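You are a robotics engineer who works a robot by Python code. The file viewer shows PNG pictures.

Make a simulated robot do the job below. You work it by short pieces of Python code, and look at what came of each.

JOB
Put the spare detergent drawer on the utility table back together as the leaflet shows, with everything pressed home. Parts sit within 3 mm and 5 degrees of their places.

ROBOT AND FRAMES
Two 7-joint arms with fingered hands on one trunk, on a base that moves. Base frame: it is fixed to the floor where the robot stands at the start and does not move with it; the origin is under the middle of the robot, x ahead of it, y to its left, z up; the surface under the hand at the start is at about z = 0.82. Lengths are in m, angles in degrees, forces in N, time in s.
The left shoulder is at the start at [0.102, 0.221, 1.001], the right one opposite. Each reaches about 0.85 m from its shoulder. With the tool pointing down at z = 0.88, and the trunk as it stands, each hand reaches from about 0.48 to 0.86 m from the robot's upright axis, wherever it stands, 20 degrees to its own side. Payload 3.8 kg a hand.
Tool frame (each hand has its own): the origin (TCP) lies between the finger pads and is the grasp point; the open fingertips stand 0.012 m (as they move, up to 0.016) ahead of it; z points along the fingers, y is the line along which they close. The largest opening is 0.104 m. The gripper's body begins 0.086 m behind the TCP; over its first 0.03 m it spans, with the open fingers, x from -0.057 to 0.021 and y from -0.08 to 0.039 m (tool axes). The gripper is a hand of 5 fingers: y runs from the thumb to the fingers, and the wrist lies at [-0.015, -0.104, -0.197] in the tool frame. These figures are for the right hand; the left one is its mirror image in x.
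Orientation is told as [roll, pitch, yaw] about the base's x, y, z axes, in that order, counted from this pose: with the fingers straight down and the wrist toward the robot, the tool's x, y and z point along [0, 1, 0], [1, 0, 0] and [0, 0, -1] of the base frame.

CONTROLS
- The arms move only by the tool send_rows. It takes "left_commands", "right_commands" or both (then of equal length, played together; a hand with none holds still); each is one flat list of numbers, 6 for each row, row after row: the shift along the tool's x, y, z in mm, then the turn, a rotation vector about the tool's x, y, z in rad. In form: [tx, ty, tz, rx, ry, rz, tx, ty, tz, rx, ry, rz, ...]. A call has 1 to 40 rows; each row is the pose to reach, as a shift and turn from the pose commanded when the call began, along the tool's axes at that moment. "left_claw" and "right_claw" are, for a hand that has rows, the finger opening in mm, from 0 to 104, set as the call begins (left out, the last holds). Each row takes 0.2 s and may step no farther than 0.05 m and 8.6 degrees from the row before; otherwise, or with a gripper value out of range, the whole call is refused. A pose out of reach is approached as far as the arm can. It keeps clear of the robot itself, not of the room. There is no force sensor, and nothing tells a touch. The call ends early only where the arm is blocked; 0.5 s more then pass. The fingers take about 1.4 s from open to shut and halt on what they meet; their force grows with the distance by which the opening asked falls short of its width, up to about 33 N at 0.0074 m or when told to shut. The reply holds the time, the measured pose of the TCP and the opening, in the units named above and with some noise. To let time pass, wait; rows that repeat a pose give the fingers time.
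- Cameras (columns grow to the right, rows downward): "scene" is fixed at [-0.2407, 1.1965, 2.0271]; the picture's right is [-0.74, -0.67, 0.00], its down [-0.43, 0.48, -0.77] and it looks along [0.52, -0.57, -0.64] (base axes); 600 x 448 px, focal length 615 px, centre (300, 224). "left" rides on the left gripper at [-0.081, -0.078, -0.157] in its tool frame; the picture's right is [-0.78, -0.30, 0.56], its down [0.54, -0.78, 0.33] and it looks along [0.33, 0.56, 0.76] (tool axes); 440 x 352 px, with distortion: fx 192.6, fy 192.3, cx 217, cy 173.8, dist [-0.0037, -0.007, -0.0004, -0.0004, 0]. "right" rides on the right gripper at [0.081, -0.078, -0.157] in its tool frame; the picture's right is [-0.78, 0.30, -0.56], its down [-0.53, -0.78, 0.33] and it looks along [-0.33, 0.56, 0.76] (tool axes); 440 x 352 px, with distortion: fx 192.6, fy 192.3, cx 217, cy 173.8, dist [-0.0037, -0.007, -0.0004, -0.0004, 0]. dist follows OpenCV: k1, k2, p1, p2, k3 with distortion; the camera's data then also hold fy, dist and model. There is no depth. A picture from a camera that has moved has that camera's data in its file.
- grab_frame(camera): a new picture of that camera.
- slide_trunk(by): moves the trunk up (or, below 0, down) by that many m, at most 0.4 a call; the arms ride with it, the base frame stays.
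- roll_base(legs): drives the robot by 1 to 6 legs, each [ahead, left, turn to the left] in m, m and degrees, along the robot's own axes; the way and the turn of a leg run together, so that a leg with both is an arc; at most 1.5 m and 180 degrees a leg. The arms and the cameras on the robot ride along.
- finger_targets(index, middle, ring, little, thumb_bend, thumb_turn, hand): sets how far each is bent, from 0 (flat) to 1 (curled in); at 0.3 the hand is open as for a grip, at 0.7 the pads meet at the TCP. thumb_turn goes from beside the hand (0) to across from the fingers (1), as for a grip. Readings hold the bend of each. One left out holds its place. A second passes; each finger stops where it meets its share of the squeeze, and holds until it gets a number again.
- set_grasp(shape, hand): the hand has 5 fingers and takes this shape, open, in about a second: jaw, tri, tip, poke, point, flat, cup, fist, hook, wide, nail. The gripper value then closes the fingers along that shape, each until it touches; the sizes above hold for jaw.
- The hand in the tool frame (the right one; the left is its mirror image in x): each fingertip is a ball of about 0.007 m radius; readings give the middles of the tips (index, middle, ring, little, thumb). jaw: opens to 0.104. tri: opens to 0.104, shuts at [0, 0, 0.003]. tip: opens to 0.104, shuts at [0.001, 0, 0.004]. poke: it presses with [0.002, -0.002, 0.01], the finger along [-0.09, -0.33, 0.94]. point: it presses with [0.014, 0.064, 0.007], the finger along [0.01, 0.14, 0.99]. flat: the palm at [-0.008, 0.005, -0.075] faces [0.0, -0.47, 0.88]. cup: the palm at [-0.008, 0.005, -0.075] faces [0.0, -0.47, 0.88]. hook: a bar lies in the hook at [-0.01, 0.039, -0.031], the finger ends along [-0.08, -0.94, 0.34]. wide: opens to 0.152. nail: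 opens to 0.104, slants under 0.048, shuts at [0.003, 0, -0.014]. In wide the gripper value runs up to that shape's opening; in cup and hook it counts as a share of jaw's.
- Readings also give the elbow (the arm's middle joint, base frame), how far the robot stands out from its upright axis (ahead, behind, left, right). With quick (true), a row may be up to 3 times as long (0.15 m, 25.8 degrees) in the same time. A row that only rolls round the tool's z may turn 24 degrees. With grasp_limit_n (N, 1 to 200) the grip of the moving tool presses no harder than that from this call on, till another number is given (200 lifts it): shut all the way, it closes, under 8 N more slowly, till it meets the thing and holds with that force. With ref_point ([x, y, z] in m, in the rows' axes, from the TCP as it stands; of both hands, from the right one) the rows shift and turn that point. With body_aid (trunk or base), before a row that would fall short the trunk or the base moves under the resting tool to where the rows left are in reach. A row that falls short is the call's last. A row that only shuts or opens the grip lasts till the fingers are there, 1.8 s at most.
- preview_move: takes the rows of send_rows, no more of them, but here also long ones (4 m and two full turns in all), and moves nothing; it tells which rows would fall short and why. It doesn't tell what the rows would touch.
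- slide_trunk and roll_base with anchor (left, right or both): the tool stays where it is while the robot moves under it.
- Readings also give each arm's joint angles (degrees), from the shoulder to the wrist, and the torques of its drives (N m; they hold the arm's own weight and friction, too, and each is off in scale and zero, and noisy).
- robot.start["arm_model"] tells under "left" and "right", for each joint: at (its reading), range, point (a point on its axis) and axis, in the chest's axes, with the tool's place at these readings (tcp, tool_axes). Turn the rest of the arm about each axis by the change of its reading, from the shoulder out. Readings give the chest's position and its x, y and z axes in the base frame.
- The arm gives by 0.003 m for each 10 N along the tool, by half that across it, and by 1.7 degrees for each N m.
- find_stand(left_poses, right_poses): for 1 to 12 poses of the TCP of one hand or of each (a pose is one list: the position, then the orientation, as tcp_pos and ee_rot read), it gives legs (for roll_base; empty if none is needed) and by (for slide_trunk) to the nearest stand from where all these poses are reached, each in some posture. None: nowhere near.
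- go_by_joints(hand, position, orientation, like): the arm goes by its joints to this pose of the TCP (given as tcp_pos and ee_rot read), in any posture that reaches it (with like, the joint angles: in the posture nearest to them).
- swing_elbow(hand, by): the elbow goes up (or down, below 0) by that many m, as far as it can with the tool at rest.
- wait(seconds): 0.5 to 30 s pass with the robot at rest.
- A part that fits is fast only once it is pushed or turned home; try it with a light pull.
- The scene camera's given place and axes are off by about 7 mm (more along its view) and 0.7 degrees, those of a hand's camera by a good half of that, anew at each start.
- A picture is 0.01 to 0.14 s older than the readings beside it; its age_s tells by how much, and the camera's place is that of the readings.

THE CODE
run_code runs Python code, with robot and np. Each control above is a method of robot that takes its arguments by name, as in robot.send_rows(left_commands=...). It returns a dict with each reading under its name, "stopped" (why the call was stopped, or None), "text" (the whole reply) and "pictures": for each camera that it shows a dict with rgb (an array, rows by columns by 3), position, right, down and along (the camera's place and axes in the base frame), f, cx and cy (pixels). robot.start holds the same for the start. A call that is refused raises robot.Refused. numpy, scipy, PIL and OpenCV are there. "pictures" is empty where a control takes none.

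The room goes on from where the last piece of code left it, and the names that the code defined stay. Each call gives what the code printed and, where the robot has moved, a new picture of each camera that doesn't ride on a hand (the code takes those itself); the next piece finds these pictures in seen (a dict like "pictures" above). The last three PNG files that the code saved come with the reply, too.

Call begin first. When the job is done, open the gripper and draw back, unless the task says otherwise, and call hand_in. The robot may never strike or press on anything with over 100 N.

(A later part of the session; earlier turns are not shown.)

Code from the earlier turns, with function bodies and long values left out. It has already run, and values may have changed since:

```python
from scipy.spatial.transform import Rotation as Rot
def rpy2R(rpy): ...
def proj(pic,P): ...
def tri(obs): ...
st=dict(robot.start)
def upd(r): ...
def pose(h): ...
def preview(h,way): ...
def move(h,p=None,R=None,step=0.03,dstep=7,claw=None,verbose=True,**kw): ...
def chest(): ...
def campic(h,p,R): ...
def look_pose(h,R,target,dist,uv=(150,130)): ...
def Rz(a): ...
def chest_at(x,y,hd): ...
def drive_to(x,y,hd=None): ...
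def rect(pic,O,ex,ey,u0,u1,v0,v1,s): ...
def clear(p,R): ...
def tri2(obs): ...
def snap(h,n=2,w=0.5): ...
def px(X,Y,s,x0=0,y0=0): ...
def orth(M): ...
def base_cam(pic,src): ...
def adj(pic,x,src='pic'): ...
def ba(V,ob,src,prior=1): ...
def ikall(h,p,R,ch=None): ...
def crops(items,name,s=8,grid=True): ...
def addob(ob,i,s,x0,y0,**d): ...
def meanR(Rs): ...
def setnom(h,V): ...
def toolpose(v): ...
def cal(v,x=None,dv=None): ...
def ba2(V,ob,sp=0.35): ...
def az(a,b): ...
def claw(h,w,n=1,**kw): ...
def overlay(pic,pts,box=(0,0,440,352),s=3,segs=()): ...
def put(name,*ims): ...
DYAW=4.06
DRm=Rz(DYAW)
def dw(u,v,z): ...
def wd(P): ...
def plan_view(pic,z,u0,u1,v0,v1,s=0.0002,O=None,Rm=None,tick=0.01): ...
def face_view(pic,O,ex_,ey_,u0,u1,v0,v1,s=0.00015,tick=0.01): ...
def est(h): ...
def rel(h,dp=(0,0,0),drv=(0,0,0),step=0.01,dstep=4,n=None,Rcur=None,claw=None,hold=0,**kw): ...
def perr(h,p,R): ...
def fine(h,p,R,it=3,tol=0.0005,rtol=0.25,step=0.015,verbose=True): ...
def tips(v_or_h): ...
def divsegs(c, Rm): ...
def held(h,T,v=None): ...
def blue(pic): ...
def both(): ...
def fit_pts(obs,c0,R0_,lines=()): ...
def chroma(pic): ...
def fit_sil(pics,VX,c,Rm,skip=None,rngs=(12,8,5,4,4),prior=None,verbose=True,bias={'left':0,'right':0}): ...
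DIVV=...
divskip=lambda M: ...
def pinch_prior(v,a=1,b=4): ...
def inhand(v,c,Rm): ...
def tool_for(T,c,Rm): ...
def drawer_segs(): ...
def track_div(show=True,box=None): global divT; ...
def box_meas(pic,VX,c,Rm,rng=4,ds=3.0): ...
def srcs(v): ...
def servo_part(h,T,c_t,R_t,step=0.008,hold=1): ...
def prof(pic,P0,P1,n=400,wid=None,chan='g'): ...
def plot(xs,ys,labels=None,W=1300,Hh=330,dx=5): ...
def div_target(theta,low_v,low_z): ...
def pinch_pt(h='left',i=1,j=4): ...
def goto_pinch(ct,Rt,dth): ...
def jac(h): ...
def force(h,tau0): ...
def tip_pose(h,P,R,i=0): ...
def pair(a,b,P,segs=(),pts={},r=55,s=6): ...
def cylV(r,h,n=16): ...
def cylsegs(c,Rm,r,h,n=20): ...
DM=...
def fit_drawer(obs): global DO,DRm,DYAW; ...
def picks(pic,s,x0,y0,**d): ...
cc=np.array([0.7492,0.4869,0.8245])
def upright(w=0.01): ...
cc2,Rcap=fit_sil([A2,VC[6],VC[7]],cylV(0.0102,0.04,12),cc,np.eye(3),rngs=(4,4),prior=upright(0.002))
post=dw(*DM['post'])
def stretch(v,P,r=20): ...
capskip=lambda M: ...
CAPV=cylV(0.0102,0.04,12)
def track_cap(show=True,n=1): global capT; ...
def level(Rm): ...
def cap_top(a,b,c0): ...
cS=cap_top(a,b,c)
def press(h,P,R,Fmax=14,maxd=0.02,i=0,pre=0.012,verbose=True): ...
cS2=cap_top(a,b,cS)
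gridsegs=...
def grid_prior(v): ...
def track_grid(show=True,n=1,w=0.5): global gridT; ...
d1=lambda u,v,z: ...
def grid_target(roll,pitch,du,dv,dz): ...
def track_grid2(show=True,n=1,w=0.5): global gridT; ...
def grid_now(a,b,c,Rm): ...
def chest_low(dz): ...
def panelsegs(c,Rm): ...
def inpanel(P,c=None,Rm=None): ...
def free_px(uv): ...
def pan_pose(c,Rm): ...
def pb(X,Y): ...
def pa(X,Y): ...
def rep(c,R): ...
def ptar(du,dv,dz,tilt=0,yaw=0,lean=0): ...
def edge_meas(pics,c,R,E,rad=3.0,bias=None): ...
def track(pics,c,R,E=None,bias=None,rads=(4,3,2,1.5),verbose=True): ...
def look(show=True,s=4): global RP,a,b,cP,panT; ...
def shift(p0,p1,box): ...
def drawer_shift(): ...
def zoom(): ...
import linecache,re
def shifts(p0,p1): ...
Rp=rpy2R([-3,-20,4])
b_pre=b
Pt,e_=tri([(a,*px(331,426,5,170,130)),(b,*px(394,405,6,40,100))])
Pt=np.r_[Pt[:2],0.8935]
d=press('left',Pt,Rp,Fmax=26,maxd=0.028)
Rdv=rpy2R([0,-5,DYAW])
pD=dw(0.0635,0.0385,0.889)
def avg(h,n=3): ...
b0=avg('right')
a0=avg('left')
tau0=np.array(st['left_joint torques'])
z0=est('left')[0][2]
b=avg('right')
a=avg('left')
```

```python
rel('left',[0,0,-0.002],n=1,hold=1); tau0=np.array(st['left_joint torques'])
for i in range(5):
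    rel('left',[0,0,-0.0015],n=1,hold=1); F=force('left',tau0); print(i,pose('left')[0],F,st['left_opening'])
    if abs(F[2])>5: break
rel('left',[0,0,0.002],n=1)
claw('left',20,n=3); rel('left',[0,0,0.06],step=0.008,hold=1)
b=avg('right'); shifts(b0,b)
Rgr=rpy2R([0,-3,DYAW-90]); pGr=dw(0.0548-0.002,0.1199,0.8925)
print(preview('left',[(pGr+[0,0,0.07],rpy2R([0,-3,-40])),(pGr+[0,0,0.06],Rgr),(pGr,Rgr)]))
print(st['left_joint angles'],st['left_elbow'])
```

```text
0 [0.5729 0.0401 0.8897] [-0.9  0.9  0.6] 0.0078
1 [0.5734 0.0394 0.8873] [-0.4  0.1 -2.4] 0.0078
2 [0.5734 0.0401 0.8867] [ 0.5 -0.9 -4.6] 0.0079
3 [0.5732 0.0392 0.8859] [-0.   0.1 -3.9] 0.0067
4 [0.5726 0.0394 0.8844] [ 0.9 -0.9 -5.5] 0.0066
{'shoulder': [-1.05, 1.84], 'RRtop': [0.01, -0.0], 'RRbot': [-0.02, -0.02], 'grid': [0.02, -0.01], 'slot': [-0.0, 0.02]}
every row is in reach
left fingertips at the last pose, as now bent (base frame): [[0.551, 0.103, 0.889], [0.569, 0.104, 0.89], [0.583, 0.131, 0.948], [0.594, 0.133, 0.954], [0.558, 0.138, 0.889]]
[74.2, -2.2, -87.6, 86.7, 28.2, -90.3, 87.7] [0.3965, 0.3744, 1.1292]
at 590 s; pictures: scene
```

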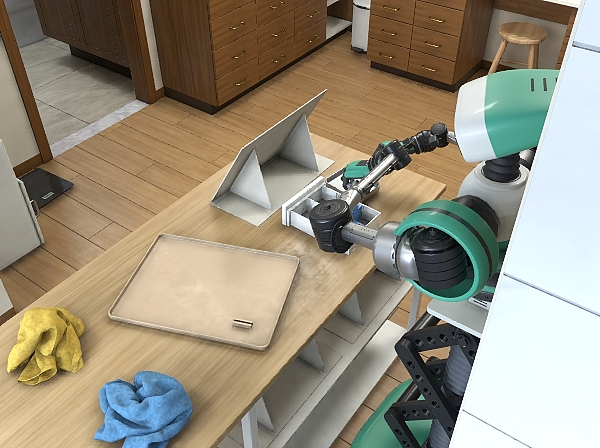

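```python
move('left',pGr+[0,0,0.07],rpy2R([0,-3,-40]),step=0.02,dstep=6); print(st['left_elbow'])
move('left',pGr+[0,0,0.05],Rgr,step=0.02,dstep=6); print(st['left_elbow'],st['left_joint angles'])
fine('left',pGr+[0,0,0.025],Rgr,it=2,tol=0.001)
a,b=both(); cG,RG_=grid_now(a,b,dw(0.0548,0.1199,0.878),Rz(DYAW+180))
T=tips('left'); print({k:(wd(T[k])*1000).round(1) for k in T})
put('p1.png',overlay(a,{},(130,100,370,320),4,gridsegs(dw(0.0548,0.1199,0.878),Rz(DYAW+180))),overlay(b,{},(0,90,160,240),6,gridsegs(dw(0.0548,0.1199,0.878),Rz(DYAW+180))))
```

```text
left at [0.5591 0.1203 0.9599] [  0.   -3.1 -40.2] err mm [ 1.9928  0.1241 -2.6   ] deg 0.22 open 0.021
[0.378, 0.5188, 1.153]
left at [0.5574 0.1195 0.9445] [  0.2  -3.1 -87.2] err mm [ 0.2928 -0.6759  2.    ] deg 0.33 open 0.021
[0.3808, 0.5089, 1.1478] [75.9, 24.5, -82.3, 89.0, 94.4, -54.6, -33.3]
left fine: target [0.5571 0.1202 0.9175] left mm [ 0.7658 -0.7863 -0.6738] deg [-0.3629 -0.1592 -0.3274] open 0.021
fit [0.5602 0.1198 0.8784] [  -0.4   -0.2 -177. ] n [115, 92] med 0.19 inl 0.83
grid top centre in drawer [ 55.8879 119.3873 878.4493] [-0.4 -0.2 -0.1]
{'i': array([ 43.8, 103.4, 915.3]), 'm': array([ 60.8, 103.6, 915.2]), 'r': array([ 76.7, 129.1, 973.5]), 'l': array([ 88. , 131.9, 979.8]), 'th': array([ 51.8, 138.3, 914.7])}
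at 597 s; pictures: scene, p1.png
```

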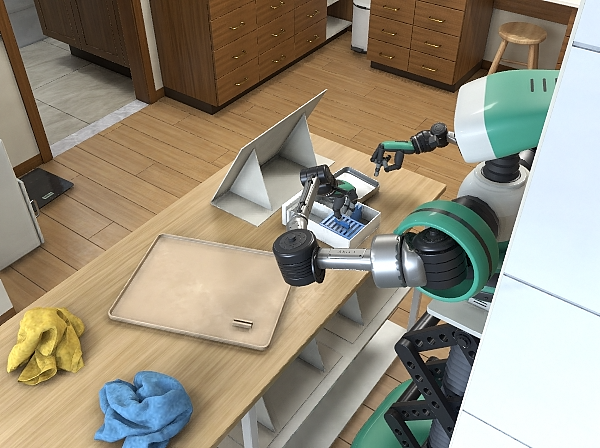

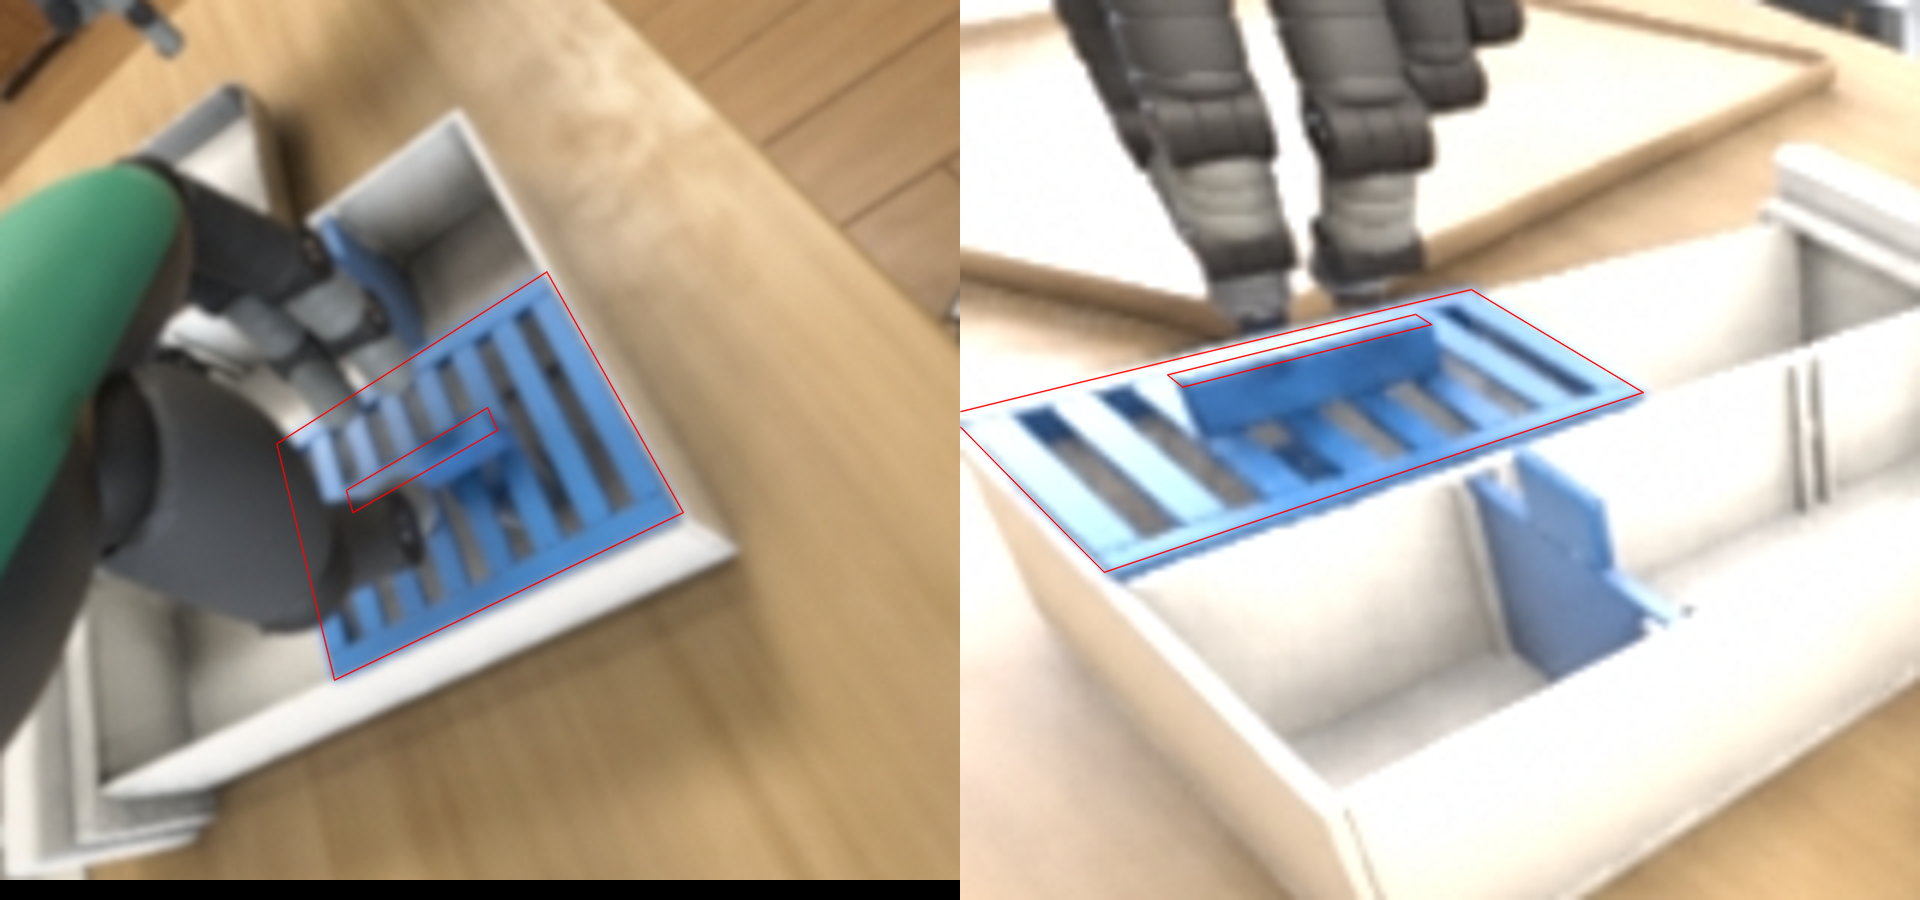

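```python
pGr=dw(0.0545,0.1190,0.8925)
fine('left',pGr,Rgr,it=2,tol=0.001,step=0.008)
claw('left',12,n=3,grasp_limit_n=8); claw('left',2.5,n=4,grasp_limit_n=8); print(st['left_opening'])
b0=avg('right'); a0=avg('left'); tau0=np.array(st['left_joint torques']); z0=est('left')[0][2]
rel('left',[0,0,0.0028],n=2,hold=1); b=avg('right'); a=avg('left'); print((est('left')[0][2]-z0)*1000,force('left',tau0))
boxes=dict(gridslats=(8,160,36,180),RRtop=(52,214,72,232),RRbot=(64,244,85,264),rearL=(2,180,22,210),slot=(133,143,148,180),div=(86,172,110,200))
shifts(b0,b)
put('p1.png',overlay(b0,{},(0,120,120,230),7),overlay(b,{},(0,120,120,230),7))
put('p2.png',overlay(a0,{},(180,130,350,290),5),overlay(a,{},(180,130,350,290),5))
```

```text
left fine: target [0.5589 0.1194 0.8925] left mm [-0.3782 -0.2941  0.1453] deg [0.0092 0.0998 0.1433] open 0.021
0.0075
2.366680720876091 [ 0.1  0.1 -0.4]
{'gridslats': [0.42, -1.04], 'RRtop': [0.3, -2.19], 'RRbot': [-0.01, -0.04], 'rearL': [-0.07, 0.18], 'slot': [0.04, -0.17], 'div': [0.04, -0.91]}
at 602 s; pictures: scene, p1.png, p2.png
```

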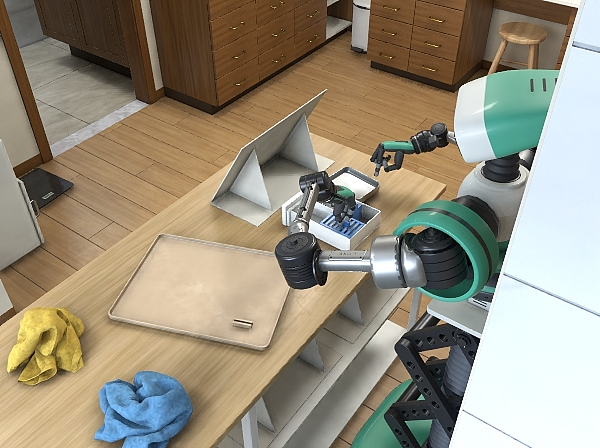

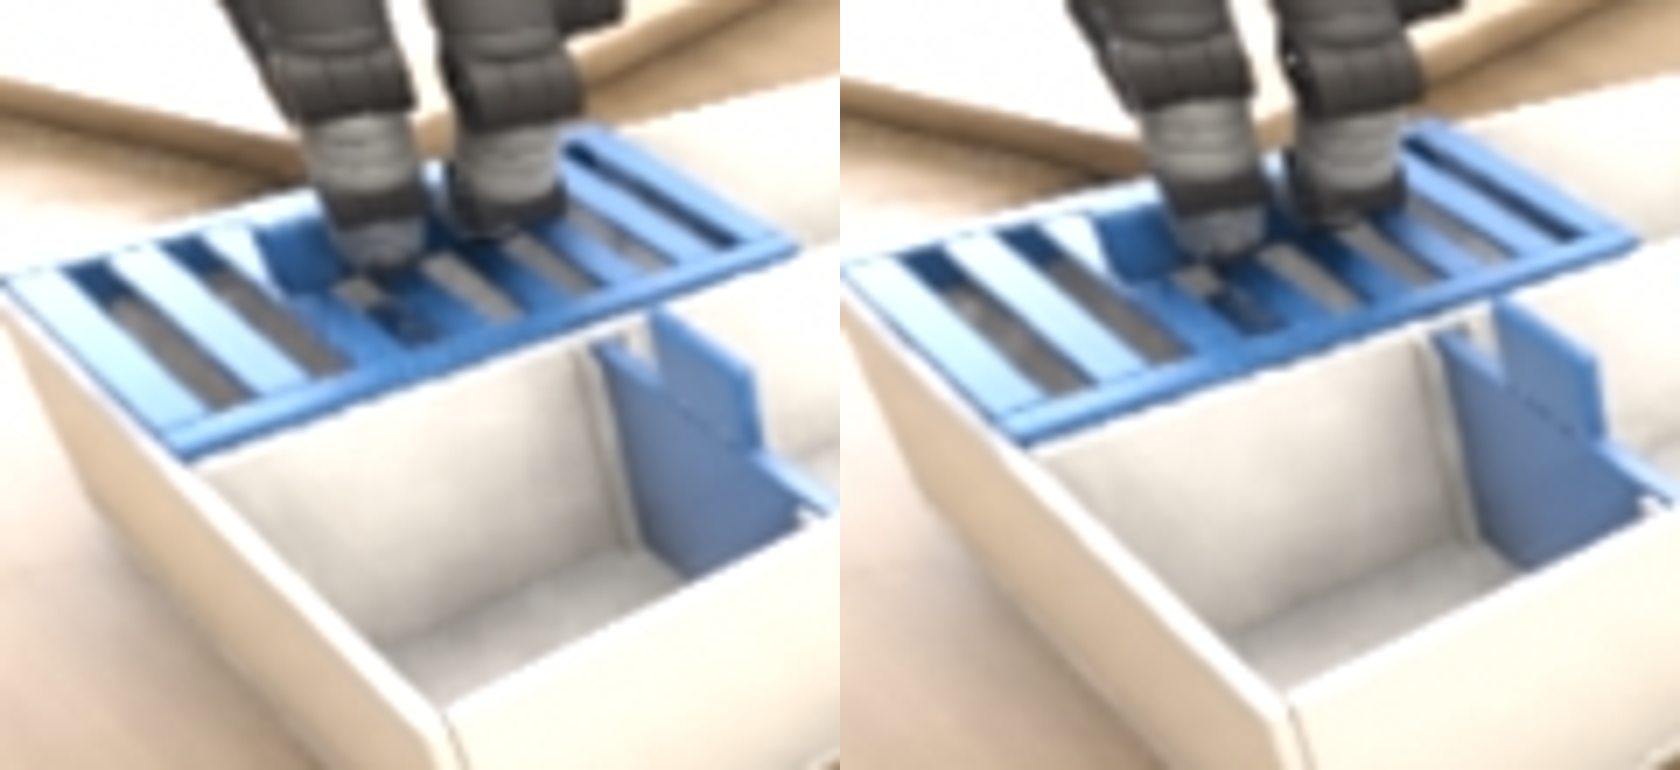

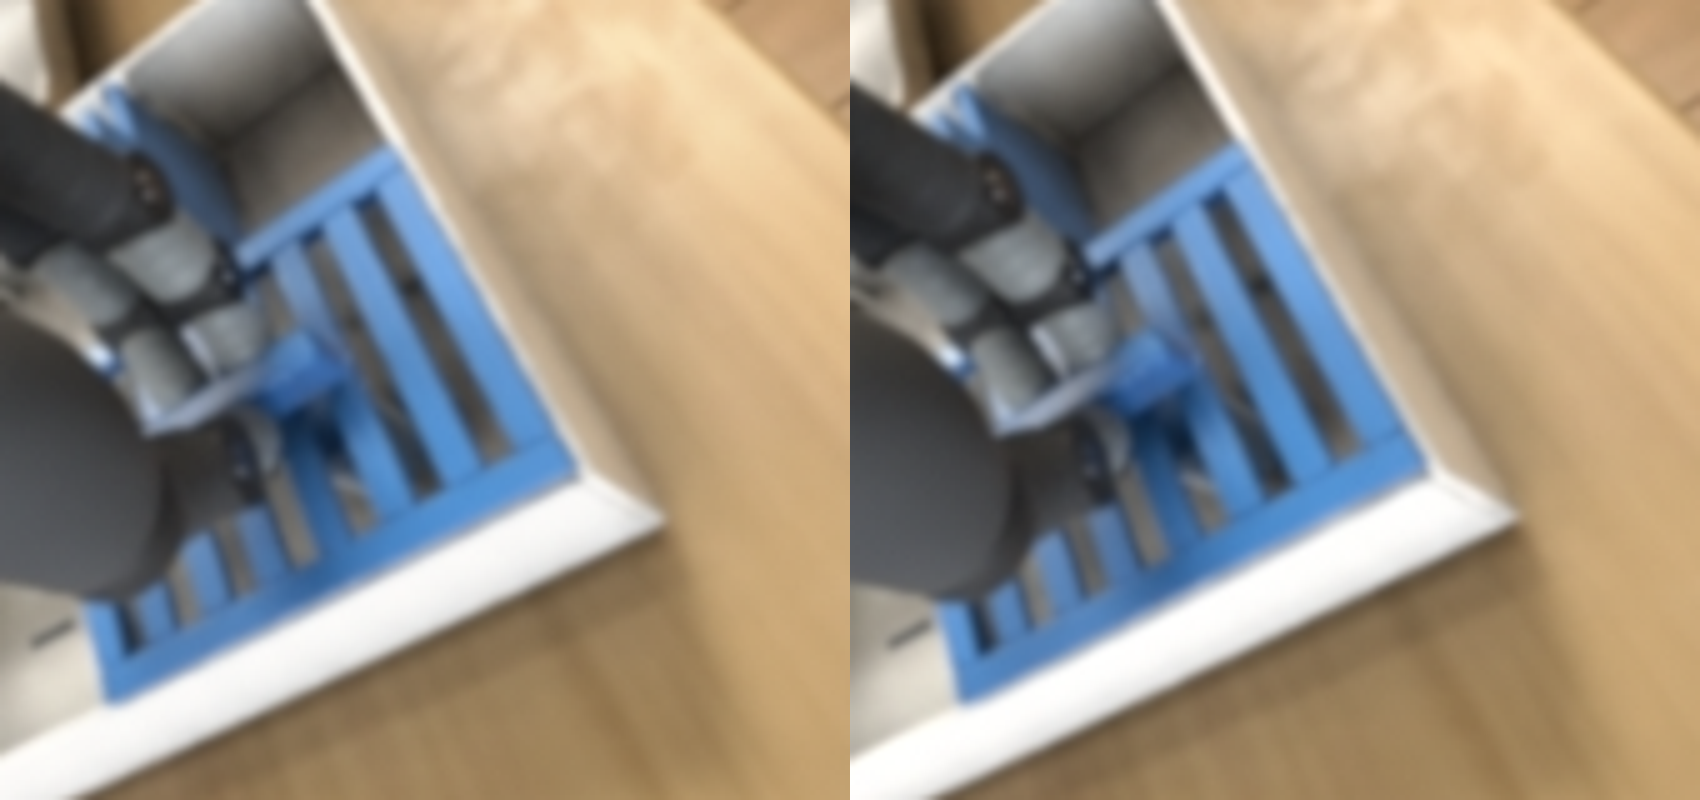

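```python
rel('left',[0,0,-0.0032],n=2,hold=1); print(force('left',tau0))
claw('left',21,n=3); rel('left',[0,0,0.05],step=0.008,hold=1)
b=avg('right'); shifts(b0,b)
print('CAPV range',CAPV.min(0),CAPV.max(0)); print('cS',cS,'cS2',cS2,'cc',cc,'cc2',cc2,'post',post)
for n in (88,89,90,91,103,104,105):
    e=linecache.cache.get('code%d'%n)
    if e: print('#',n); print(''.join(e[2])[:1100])
```

```text
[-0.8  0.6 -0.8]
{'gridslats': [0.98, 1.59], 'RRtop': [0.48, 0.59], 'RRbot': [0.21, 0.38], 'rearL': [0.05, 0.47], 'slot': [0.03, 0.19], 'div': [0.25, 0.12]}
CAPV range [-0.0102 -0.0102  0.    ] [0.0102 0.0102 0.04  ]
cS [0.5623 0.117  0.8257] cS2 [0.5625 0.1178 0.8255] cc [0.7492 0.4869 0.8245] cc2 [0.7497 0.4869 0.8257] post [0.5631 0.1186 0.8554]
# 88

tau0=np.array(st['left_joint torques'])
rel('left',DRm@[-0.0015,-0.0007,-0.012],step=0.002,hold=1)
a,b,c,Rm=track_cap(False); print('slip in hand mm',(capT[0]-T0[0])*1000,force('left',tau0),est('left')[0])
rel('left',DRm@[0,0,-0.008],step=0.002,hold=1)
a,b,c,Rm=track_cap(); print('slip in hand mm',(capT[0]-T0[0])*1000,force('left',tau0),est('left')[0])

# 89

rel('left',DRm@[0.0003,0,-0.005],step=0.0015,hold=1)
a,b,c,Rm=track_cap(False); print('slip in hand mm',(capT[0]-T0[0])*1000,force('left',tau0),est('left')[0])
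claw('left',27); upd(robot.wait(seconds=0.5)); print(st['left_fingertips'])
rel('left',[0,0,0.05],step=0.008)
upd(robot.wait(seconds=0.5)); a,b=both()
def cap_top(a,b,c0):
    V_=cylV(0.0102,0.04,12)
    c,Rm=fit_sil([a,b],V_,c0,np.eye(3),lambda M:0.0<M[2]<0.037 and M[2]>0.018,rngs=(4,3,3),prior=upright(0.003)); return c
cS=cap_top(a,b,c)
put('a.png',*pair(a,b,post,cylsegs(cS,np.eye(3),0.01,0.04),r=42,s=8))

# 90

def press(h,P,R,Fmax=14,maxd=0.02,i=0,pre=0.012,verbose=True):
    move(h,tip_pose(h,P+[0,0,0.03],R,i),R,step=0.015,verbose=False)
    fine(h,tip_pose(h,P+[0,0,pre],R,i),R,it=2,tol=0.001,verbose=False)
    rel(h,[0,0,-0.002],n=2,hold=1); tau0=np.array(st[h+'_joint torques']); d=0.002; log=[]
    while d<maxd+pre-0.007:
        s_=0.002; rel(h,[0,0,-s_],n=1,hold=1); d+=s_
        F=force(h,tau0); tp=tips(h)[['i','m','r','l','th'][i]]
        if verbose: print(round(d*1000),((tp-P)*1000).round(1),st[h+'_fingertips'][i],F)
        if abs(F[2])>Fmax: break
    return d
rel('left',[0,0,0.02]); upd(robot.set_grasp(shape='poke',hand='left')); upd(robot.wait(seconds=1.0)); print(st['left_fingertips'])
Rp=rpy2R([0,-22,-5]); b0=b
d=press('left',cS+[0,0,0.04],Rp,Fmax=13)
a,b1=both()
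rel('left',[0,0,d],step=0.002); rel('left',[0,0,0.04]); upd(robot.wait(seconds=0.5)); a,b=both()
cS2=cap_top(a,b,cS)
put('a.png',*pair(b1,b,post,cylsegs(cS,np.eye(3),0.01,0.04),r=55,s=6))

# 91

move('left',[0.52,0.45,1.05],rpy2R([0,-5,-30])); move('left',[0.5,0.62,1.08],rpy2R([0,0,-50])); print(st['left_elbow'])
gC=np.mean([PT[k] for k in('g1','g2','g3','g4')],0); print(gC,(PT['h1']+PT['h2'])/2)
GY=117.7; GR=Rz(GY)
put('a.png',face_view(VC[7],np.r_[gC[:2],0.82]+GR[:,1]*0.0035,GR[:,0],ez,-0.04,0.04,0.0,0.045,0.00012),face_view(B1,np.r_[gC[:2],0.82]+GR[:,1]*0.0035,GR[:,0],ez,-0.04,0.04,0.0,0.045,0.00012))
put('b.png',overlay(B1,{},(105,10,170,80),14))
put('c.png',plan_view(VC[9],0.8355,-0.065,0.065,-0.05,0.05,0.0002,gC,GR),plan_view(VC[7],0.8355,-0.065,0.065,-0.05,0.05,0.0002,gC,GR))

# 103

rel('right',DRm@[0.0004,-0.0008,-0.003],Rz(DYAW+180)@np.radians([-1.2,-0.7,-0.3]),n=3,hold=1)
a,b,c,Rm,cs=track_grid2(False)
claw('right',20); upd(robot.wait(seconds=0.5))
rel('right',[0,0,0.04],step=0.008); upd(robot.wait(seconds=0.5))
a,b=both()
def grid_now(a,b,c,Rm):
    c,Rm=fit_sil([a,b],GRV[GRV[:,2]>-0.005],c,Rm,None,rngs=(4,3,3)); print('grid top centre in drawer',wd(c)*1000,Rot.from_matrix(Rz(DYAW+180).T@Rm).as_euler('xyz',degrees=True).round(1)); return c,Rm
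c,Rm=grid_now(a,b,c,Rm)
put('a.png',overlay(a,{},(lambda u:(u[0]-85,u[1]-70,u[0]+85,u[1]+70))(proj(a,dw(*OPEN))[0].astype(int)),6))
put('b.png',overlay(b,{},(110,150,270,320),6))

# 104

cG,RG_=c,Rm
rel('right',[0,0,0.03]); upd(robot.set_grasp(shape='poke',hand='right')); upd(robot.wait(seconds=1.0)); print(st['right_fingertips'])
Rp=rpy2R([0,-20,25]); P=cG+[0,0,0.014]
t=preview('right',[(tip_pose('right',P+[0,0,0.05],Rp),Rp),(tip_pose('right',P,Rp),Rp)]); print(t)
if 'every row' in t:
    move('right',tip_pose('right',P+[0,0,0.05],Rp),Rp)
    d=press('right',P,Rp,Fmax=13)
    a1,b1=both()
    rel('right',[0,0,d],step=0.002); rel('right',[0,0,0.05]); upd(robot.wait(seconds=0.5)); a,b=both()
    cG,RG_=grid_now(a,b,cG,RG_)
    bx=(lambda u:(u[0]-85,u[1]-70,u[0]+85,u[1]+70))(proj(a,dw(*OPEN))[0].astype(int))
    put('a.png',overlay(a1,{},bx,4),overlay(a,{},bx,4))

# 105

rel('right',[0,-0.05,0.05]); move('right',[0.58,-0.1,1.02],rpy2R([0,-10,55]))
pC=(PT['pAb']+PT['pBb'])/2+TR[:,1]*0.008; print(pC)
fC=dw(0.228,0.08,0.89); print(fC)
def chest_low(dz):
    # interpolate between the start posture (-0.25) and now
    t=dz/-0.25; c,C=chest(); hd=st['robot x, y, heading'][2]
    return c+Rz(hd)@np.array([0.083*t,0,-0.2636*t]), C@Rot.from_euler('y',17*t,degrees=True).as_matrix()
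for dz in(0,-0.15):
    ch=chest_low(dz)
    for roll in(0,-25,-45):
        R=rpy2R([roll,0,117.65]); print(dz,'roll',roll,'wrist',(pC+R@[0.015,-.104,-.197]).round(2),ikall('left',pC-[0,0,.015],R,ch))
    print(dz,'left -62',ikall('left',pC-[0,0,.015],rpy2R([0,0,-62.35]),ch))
at 607 s; pictures: scene
```

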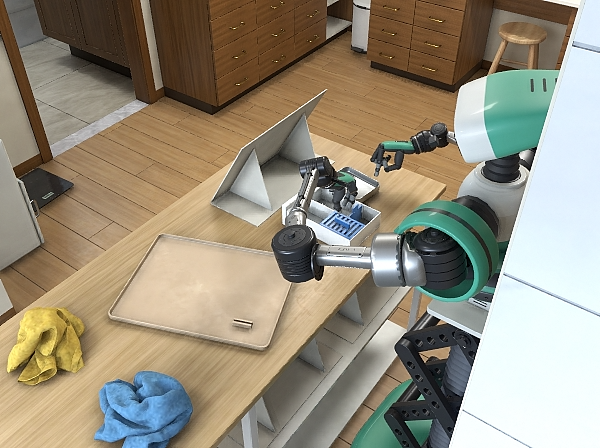

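```python
move('left',[0.59,0.12,0.98],rpy2R([0,-8,-40]),step=0.02,dstep=6)
move('left',[0.60,0.08,0.97],rpy2R([-3,-22,3]),step=0.02,dstep=6); print(st['left_elbow'])
upd(robot.set_grasp(shape='poke',hand='left')); upd(robot.wait(seconds=0.5))
Rp=rpy2R([-3,-23,3]); Pt=dw(0.0638,0.041,0.8915)
fine('left',tip_pose('left',Pt+[0,0,0.03],Rp,0),Rp,it=2,tol=0.001,step=0.012)
a,b=both(); b_pre=b
put('p1.png',overlay(a,{'t':Pt},(170,130,330,280),5),overlay(b,{'t':Pt},(40,100,170,230),6))
```

```text
left at [0.588  0.1204 0.9795] [ -0.2  -8.1 -39.9] err mm [-2.   0.4 -0.5] deg 0.23 open 0.0214
left at [0.6011 0.0809 0.9685] [ -2.7 -22.    2.9] err mm [ 1.1  0.9 -1.5] deg 0.28 open 0.0214
[0.388, 0.4191, 1.1142]
left fine: target [0.5701 0.0449 0.9234] left mm [-0.3739 -0.4994 -0.2552] deg [-0.0743 -0.1201  0.1493] open 0.0
at 616 s; pictures: scene, p1.png
```

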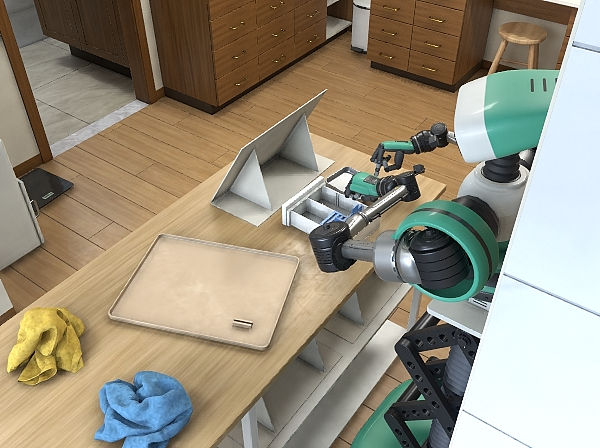

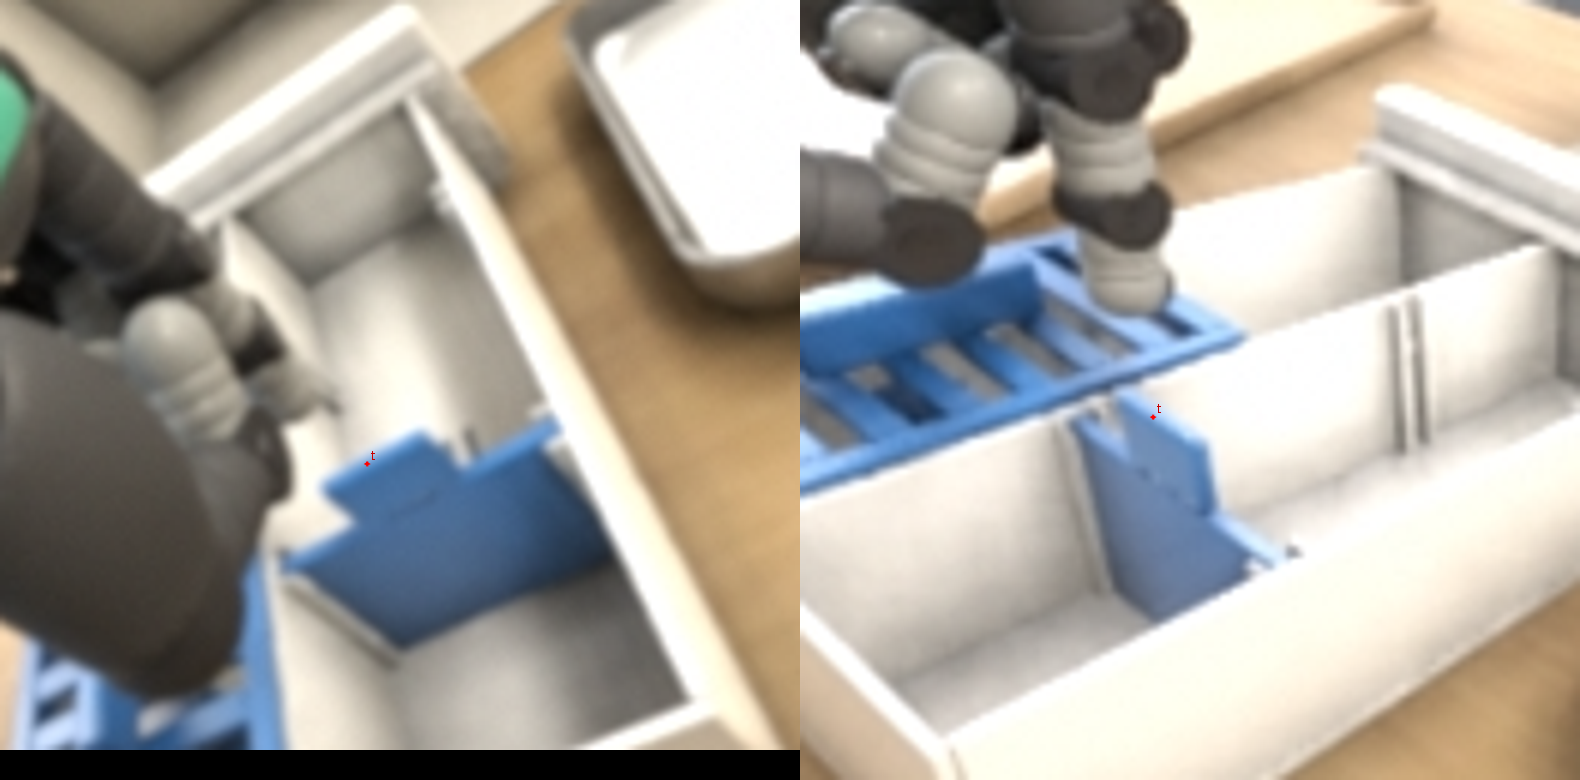

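```python
Pt,e_=tri([(a,*px(374,461,5,170,130)),(b,*px(360,418,6,40,100))]); print(wd(Pt)*1000,e_)
Pt=np.r_[Pt[:2],0.8915]+DRm@[0.001,0,0]
d=press('left',Pt,Rp,Fmax=14,maxd=0.02)
rel('left',[0,0,d],step=0.002); rel('left',[0,0,0.04],step=0.01)
Rv=rpy2R([-10,8,4]); pv=look_pose('left',Rv,dw(0.10,0.08,0.87),0.21,uv=(310,215)); print(pv)
move('left',pv,Rv,step=0.02,dstep=5); print(st['left_elbow'])
a=avg('left'); b=avg('right')
put('p1.png',overlay(a,{k:dw(*v) for k,v in DM.items()},(190,70,440,352),4),overlay(b,{k:dw(*v) for k,v in DM.items()},(0,80,240,300),4))
```

```text
[ 64.1488  39.4618 891.3267] [0.0004, 0.0004]
4 [0.1 0.1 8.7] [-0.0029, 0.0011, 0.0027] [ 0.4 -0.6 -1.4]
6 [ 0.4 -0.2  8. ] [-0.0029, 0.0011, 0.0027] [ 0.8 -1.  -1.6]
8 [ 0.4 -0.1  7.1] [-0.0026, 0.001, 0.0026] [-0.2  0.2 -1.3]
10 [ 2.3 -0.8  5. ] [-0.0027, 0.003, 0.0046] [ 0.9  0.4 -3.6]
12 [ 0.1 -0.9  5.7] [-0.0029, 0.0003, 0.003] [ 0.4 -0.9 -7.7]
14 [-1.  -0.8  4.5] [-0.003, -0.0014, 0.0025] [-2.2 -0.1 -9. ]
16 [-3.2 -2.   4.6] [-0.0034, -0.0033, 0.002] [ -1.2  -0.1 -14.2]
[0.638  0.16   0.9002]
left at [0.6388 0.16   0.8997] [-10.    8.3   4.3] err mm [ 0.7731  0.0227 -0.5492] deg 0.42 open 0.0
[0.3751, 0.4748, 1.0974]
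at 629 s; pictures: scene, p1.png
```

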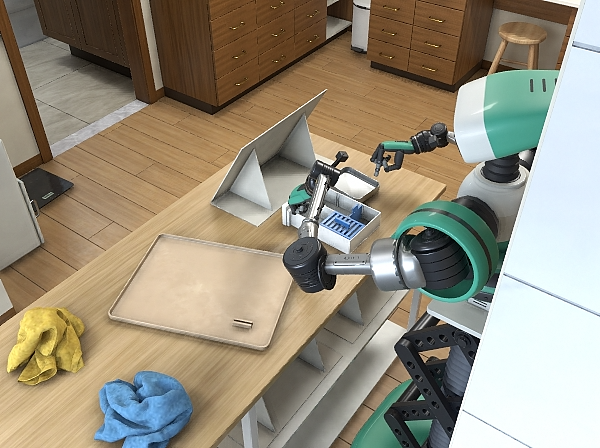

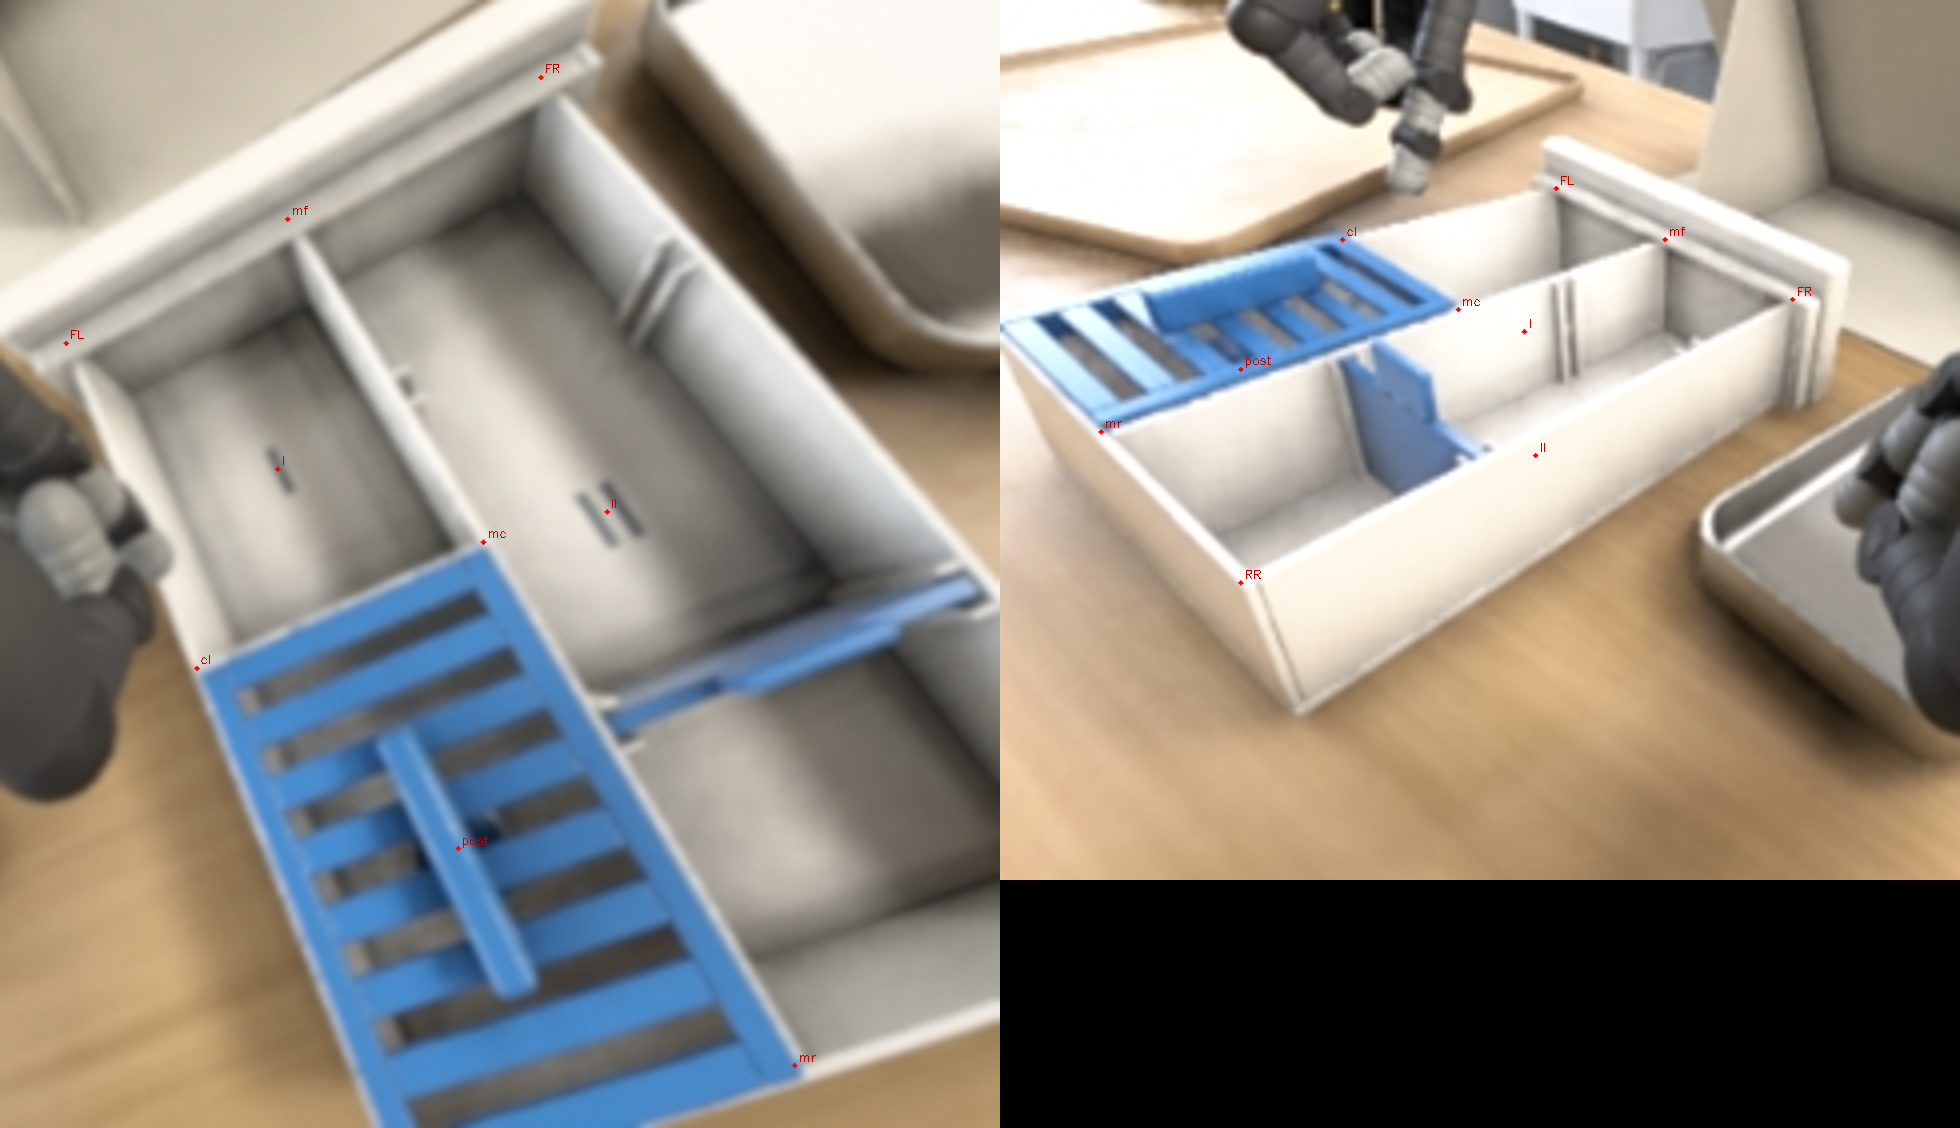

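```python
fit_drawer(picks(a,4,190,70,I=(280,471),II=(610,514),mc=(487,540),mr=(803,1070))+picks(b,4,0,80,RR=(247,583),mr=(107,434),mc=(459,309)))
cG,RG_=grid_now(a,b,dw(0.0548,0.1199,0.878),Rz(DYAW+180))
cD,RD=fit_sil([a,b],DIVV,dw(0.064,0.0407,0.8245),Rz(DYAW+90),lambda M:M[2]<0.045,rngs=(4,3,3))
print('divider bottom centre',wd(cD)*1000,'tab top',wd(cD+RD@[0,0,0.068])*1000,'rot',np.degrees(Rot.from_matrix(Rz(DYAW+90).T@RD).as_rotvec()).round(1))
cPn=dw(0.219,0.0797,0.8212); RPn=Rz(DYAW-90)
capc=dw(0.0495,0.1191,0.8255)
put('p1.png',overlay(b,{},(0,100,230,280),7,panelsegs(cPn,RPn)+divsegs(dw(0.064,0.0407,0.8245),Rz(DYAW+90))+gridsegs(dw(0.0553,0.1195,0.878),Rz(DYAW+180))))
put('p2.png',overlay(a,{},(230,190,400,352),6,cylsegs(capc,np.eye(3),0.0102,0.04)))
rel('left',[0,0,0.10],step=0.015)
```

```text
drawer [ 0.5111 -0.0039  3.511 ] res [-0.3 -0.2 -0.2 -0.9 -0.1  0.4  0.2 -1.3 -0.5  0.5 -1.3  0.1 -0.2  0.3]
fit [0.5584 0.1198 0.8753] [   3.9    0.4 -176.6] n [191, 114] med 0.13 inl 0.84
grid top centre in drawer [ 54.7477 120.5892 875.2609] [ 3.9  0.4 -0.1]
fit [0.577  0.0396 0.8273] [-5.6  0.9 92.6] n [50, 12] med 0.28 inl 0.65
divider bottom centre [ 68.4059  39.3936 827.3013] tab top [ 61.7815  40.6179 894.9668] rot [-5.6  1.  -0.8]
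at 631 s; pictures: scene, p1.png, p2.png
```

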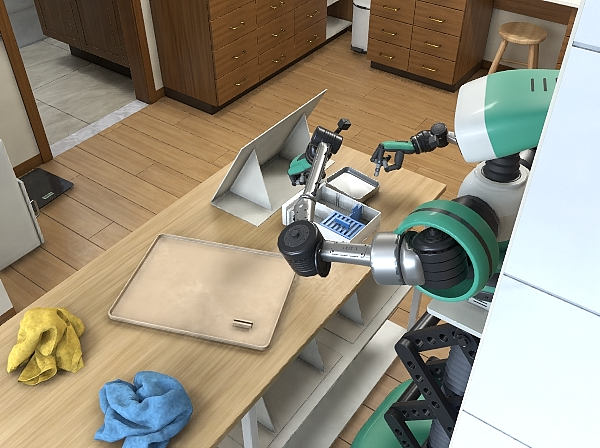

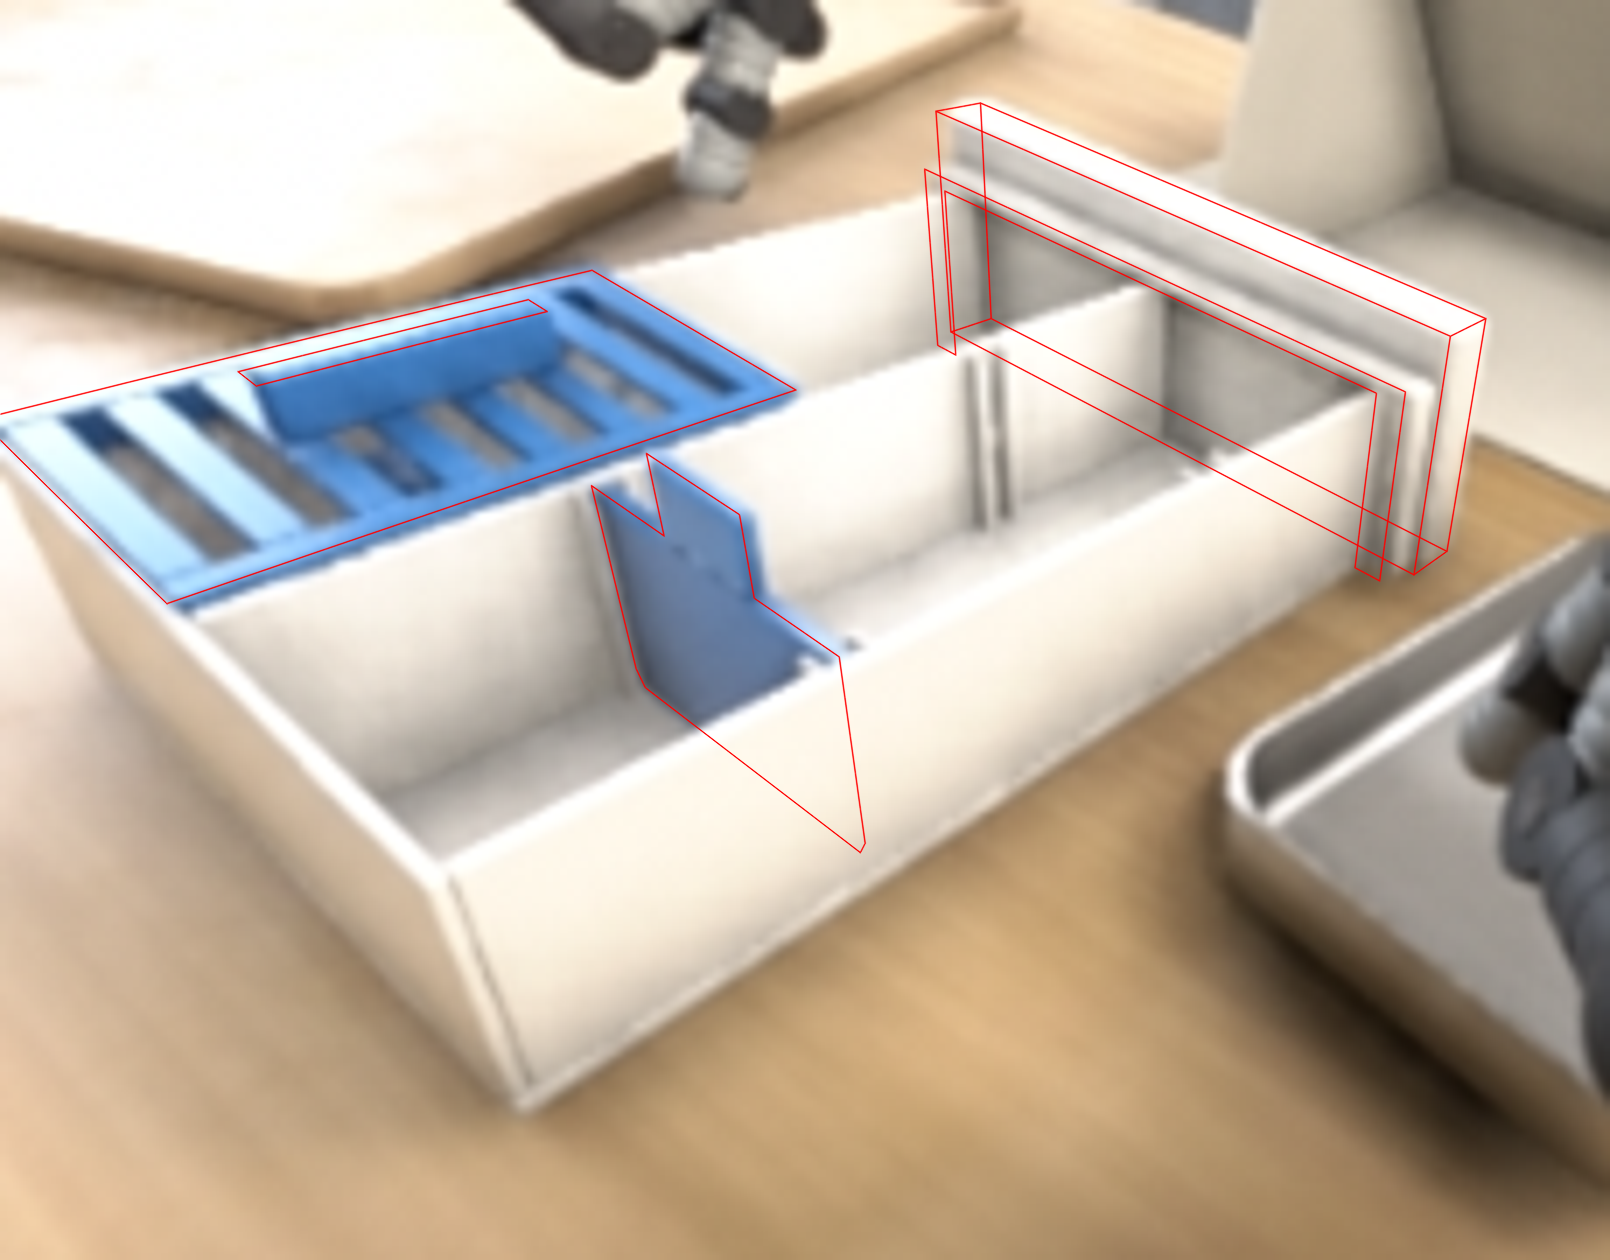

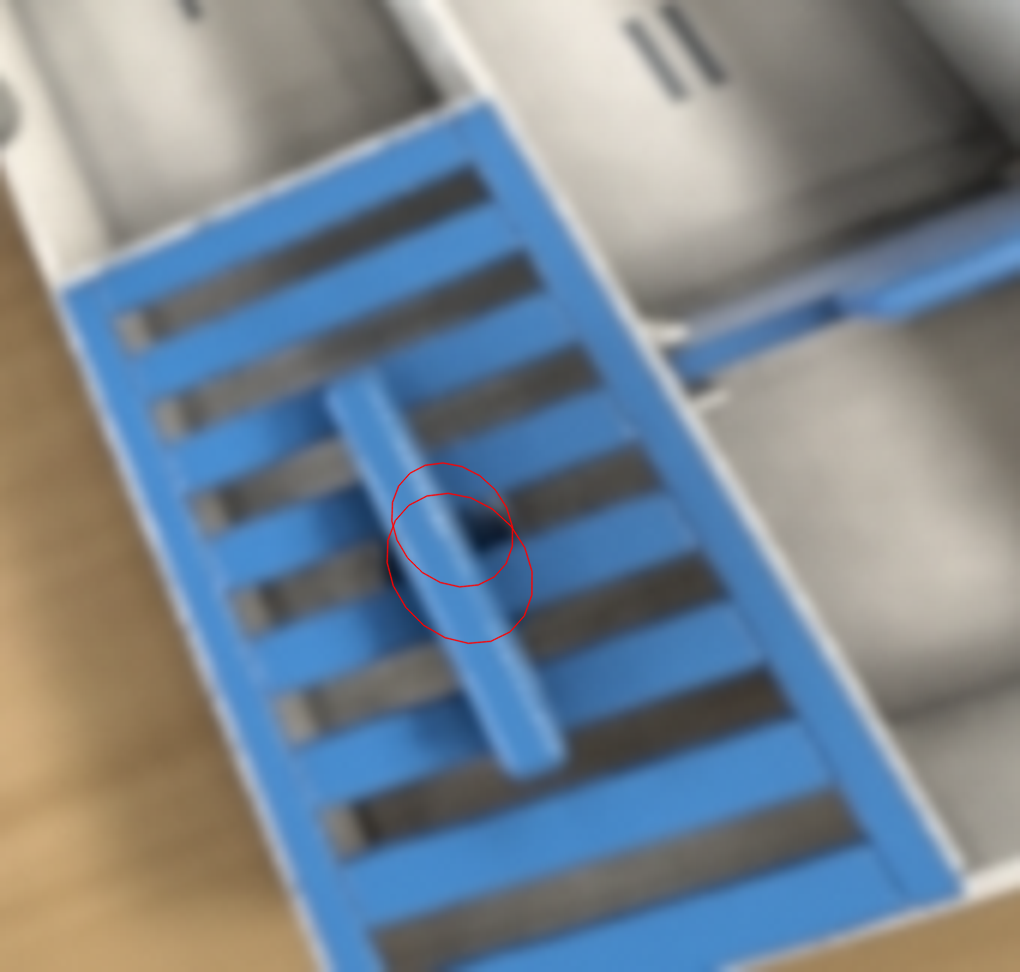

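```python
Rv=rpy2R([-8,-12,4]); pv=look_pose('left',Rv,dw(0.07,0.06,0.86),0.25,uv=(305,205)); print(pv)
pv[2]=max(pv[2],0.94)
move('left',pv,Rv,step=0.02,dstep=5); print(st['left_elbow'])
a=avg('left'); b=avg('right')
cD,RD=fit_sil([a,b],DIVV,dw(0.0645,0.0407,0.8245),Rz(DYAW+90),None,rngs=(3,2.5,2.5))
print('divider bottom centre',wd(cD)*1000,'tab top',wd(cD+RD@[0,0,0.068])*1000,'rot',np.degrees(Rot.from_matrix(Rz(DYAW+90).T@RD).as_rotvec()).round(1))
u0,v0=proj(a,dw(0.07,0.06,0.86))[0].astype(int)
put('p1.png',overlay(a,{},(u0-110,v0-100,min(u0+90,440),v0+90),6,divsegs(dw(0.0645,0.0407,0.8245),Rz(DYAW+90))+gridsegs(dw(0.0553,0.1195,0.878),Rz(DYAW+180))))
put('p2.png',overlay(b,{},(60,150,140,220),12))
```

```text
[0.5683 0.1373 0.9345]
left at [0.5666 0.1365 0.9398] [ -7.8 -12.    4. ] err mm [-1.6731 -0.7514 -0.2   ] deg 0.2 open 0.0
[0.3647, 0.4914, 1.0973]
fit [0.5745 0.0399 0.8209] [ 0.5  0.2 93.2] n [35, 20] med 0.13 inl 0.78
divider bottom centre [ 65.9659  39.8346 820.8509] tab top [ 66.5944  40.0141 888.8477] rot [ 0.5  0.2 -0.3]
at 633 s; pictures: scene, p1.png, p2.png
```

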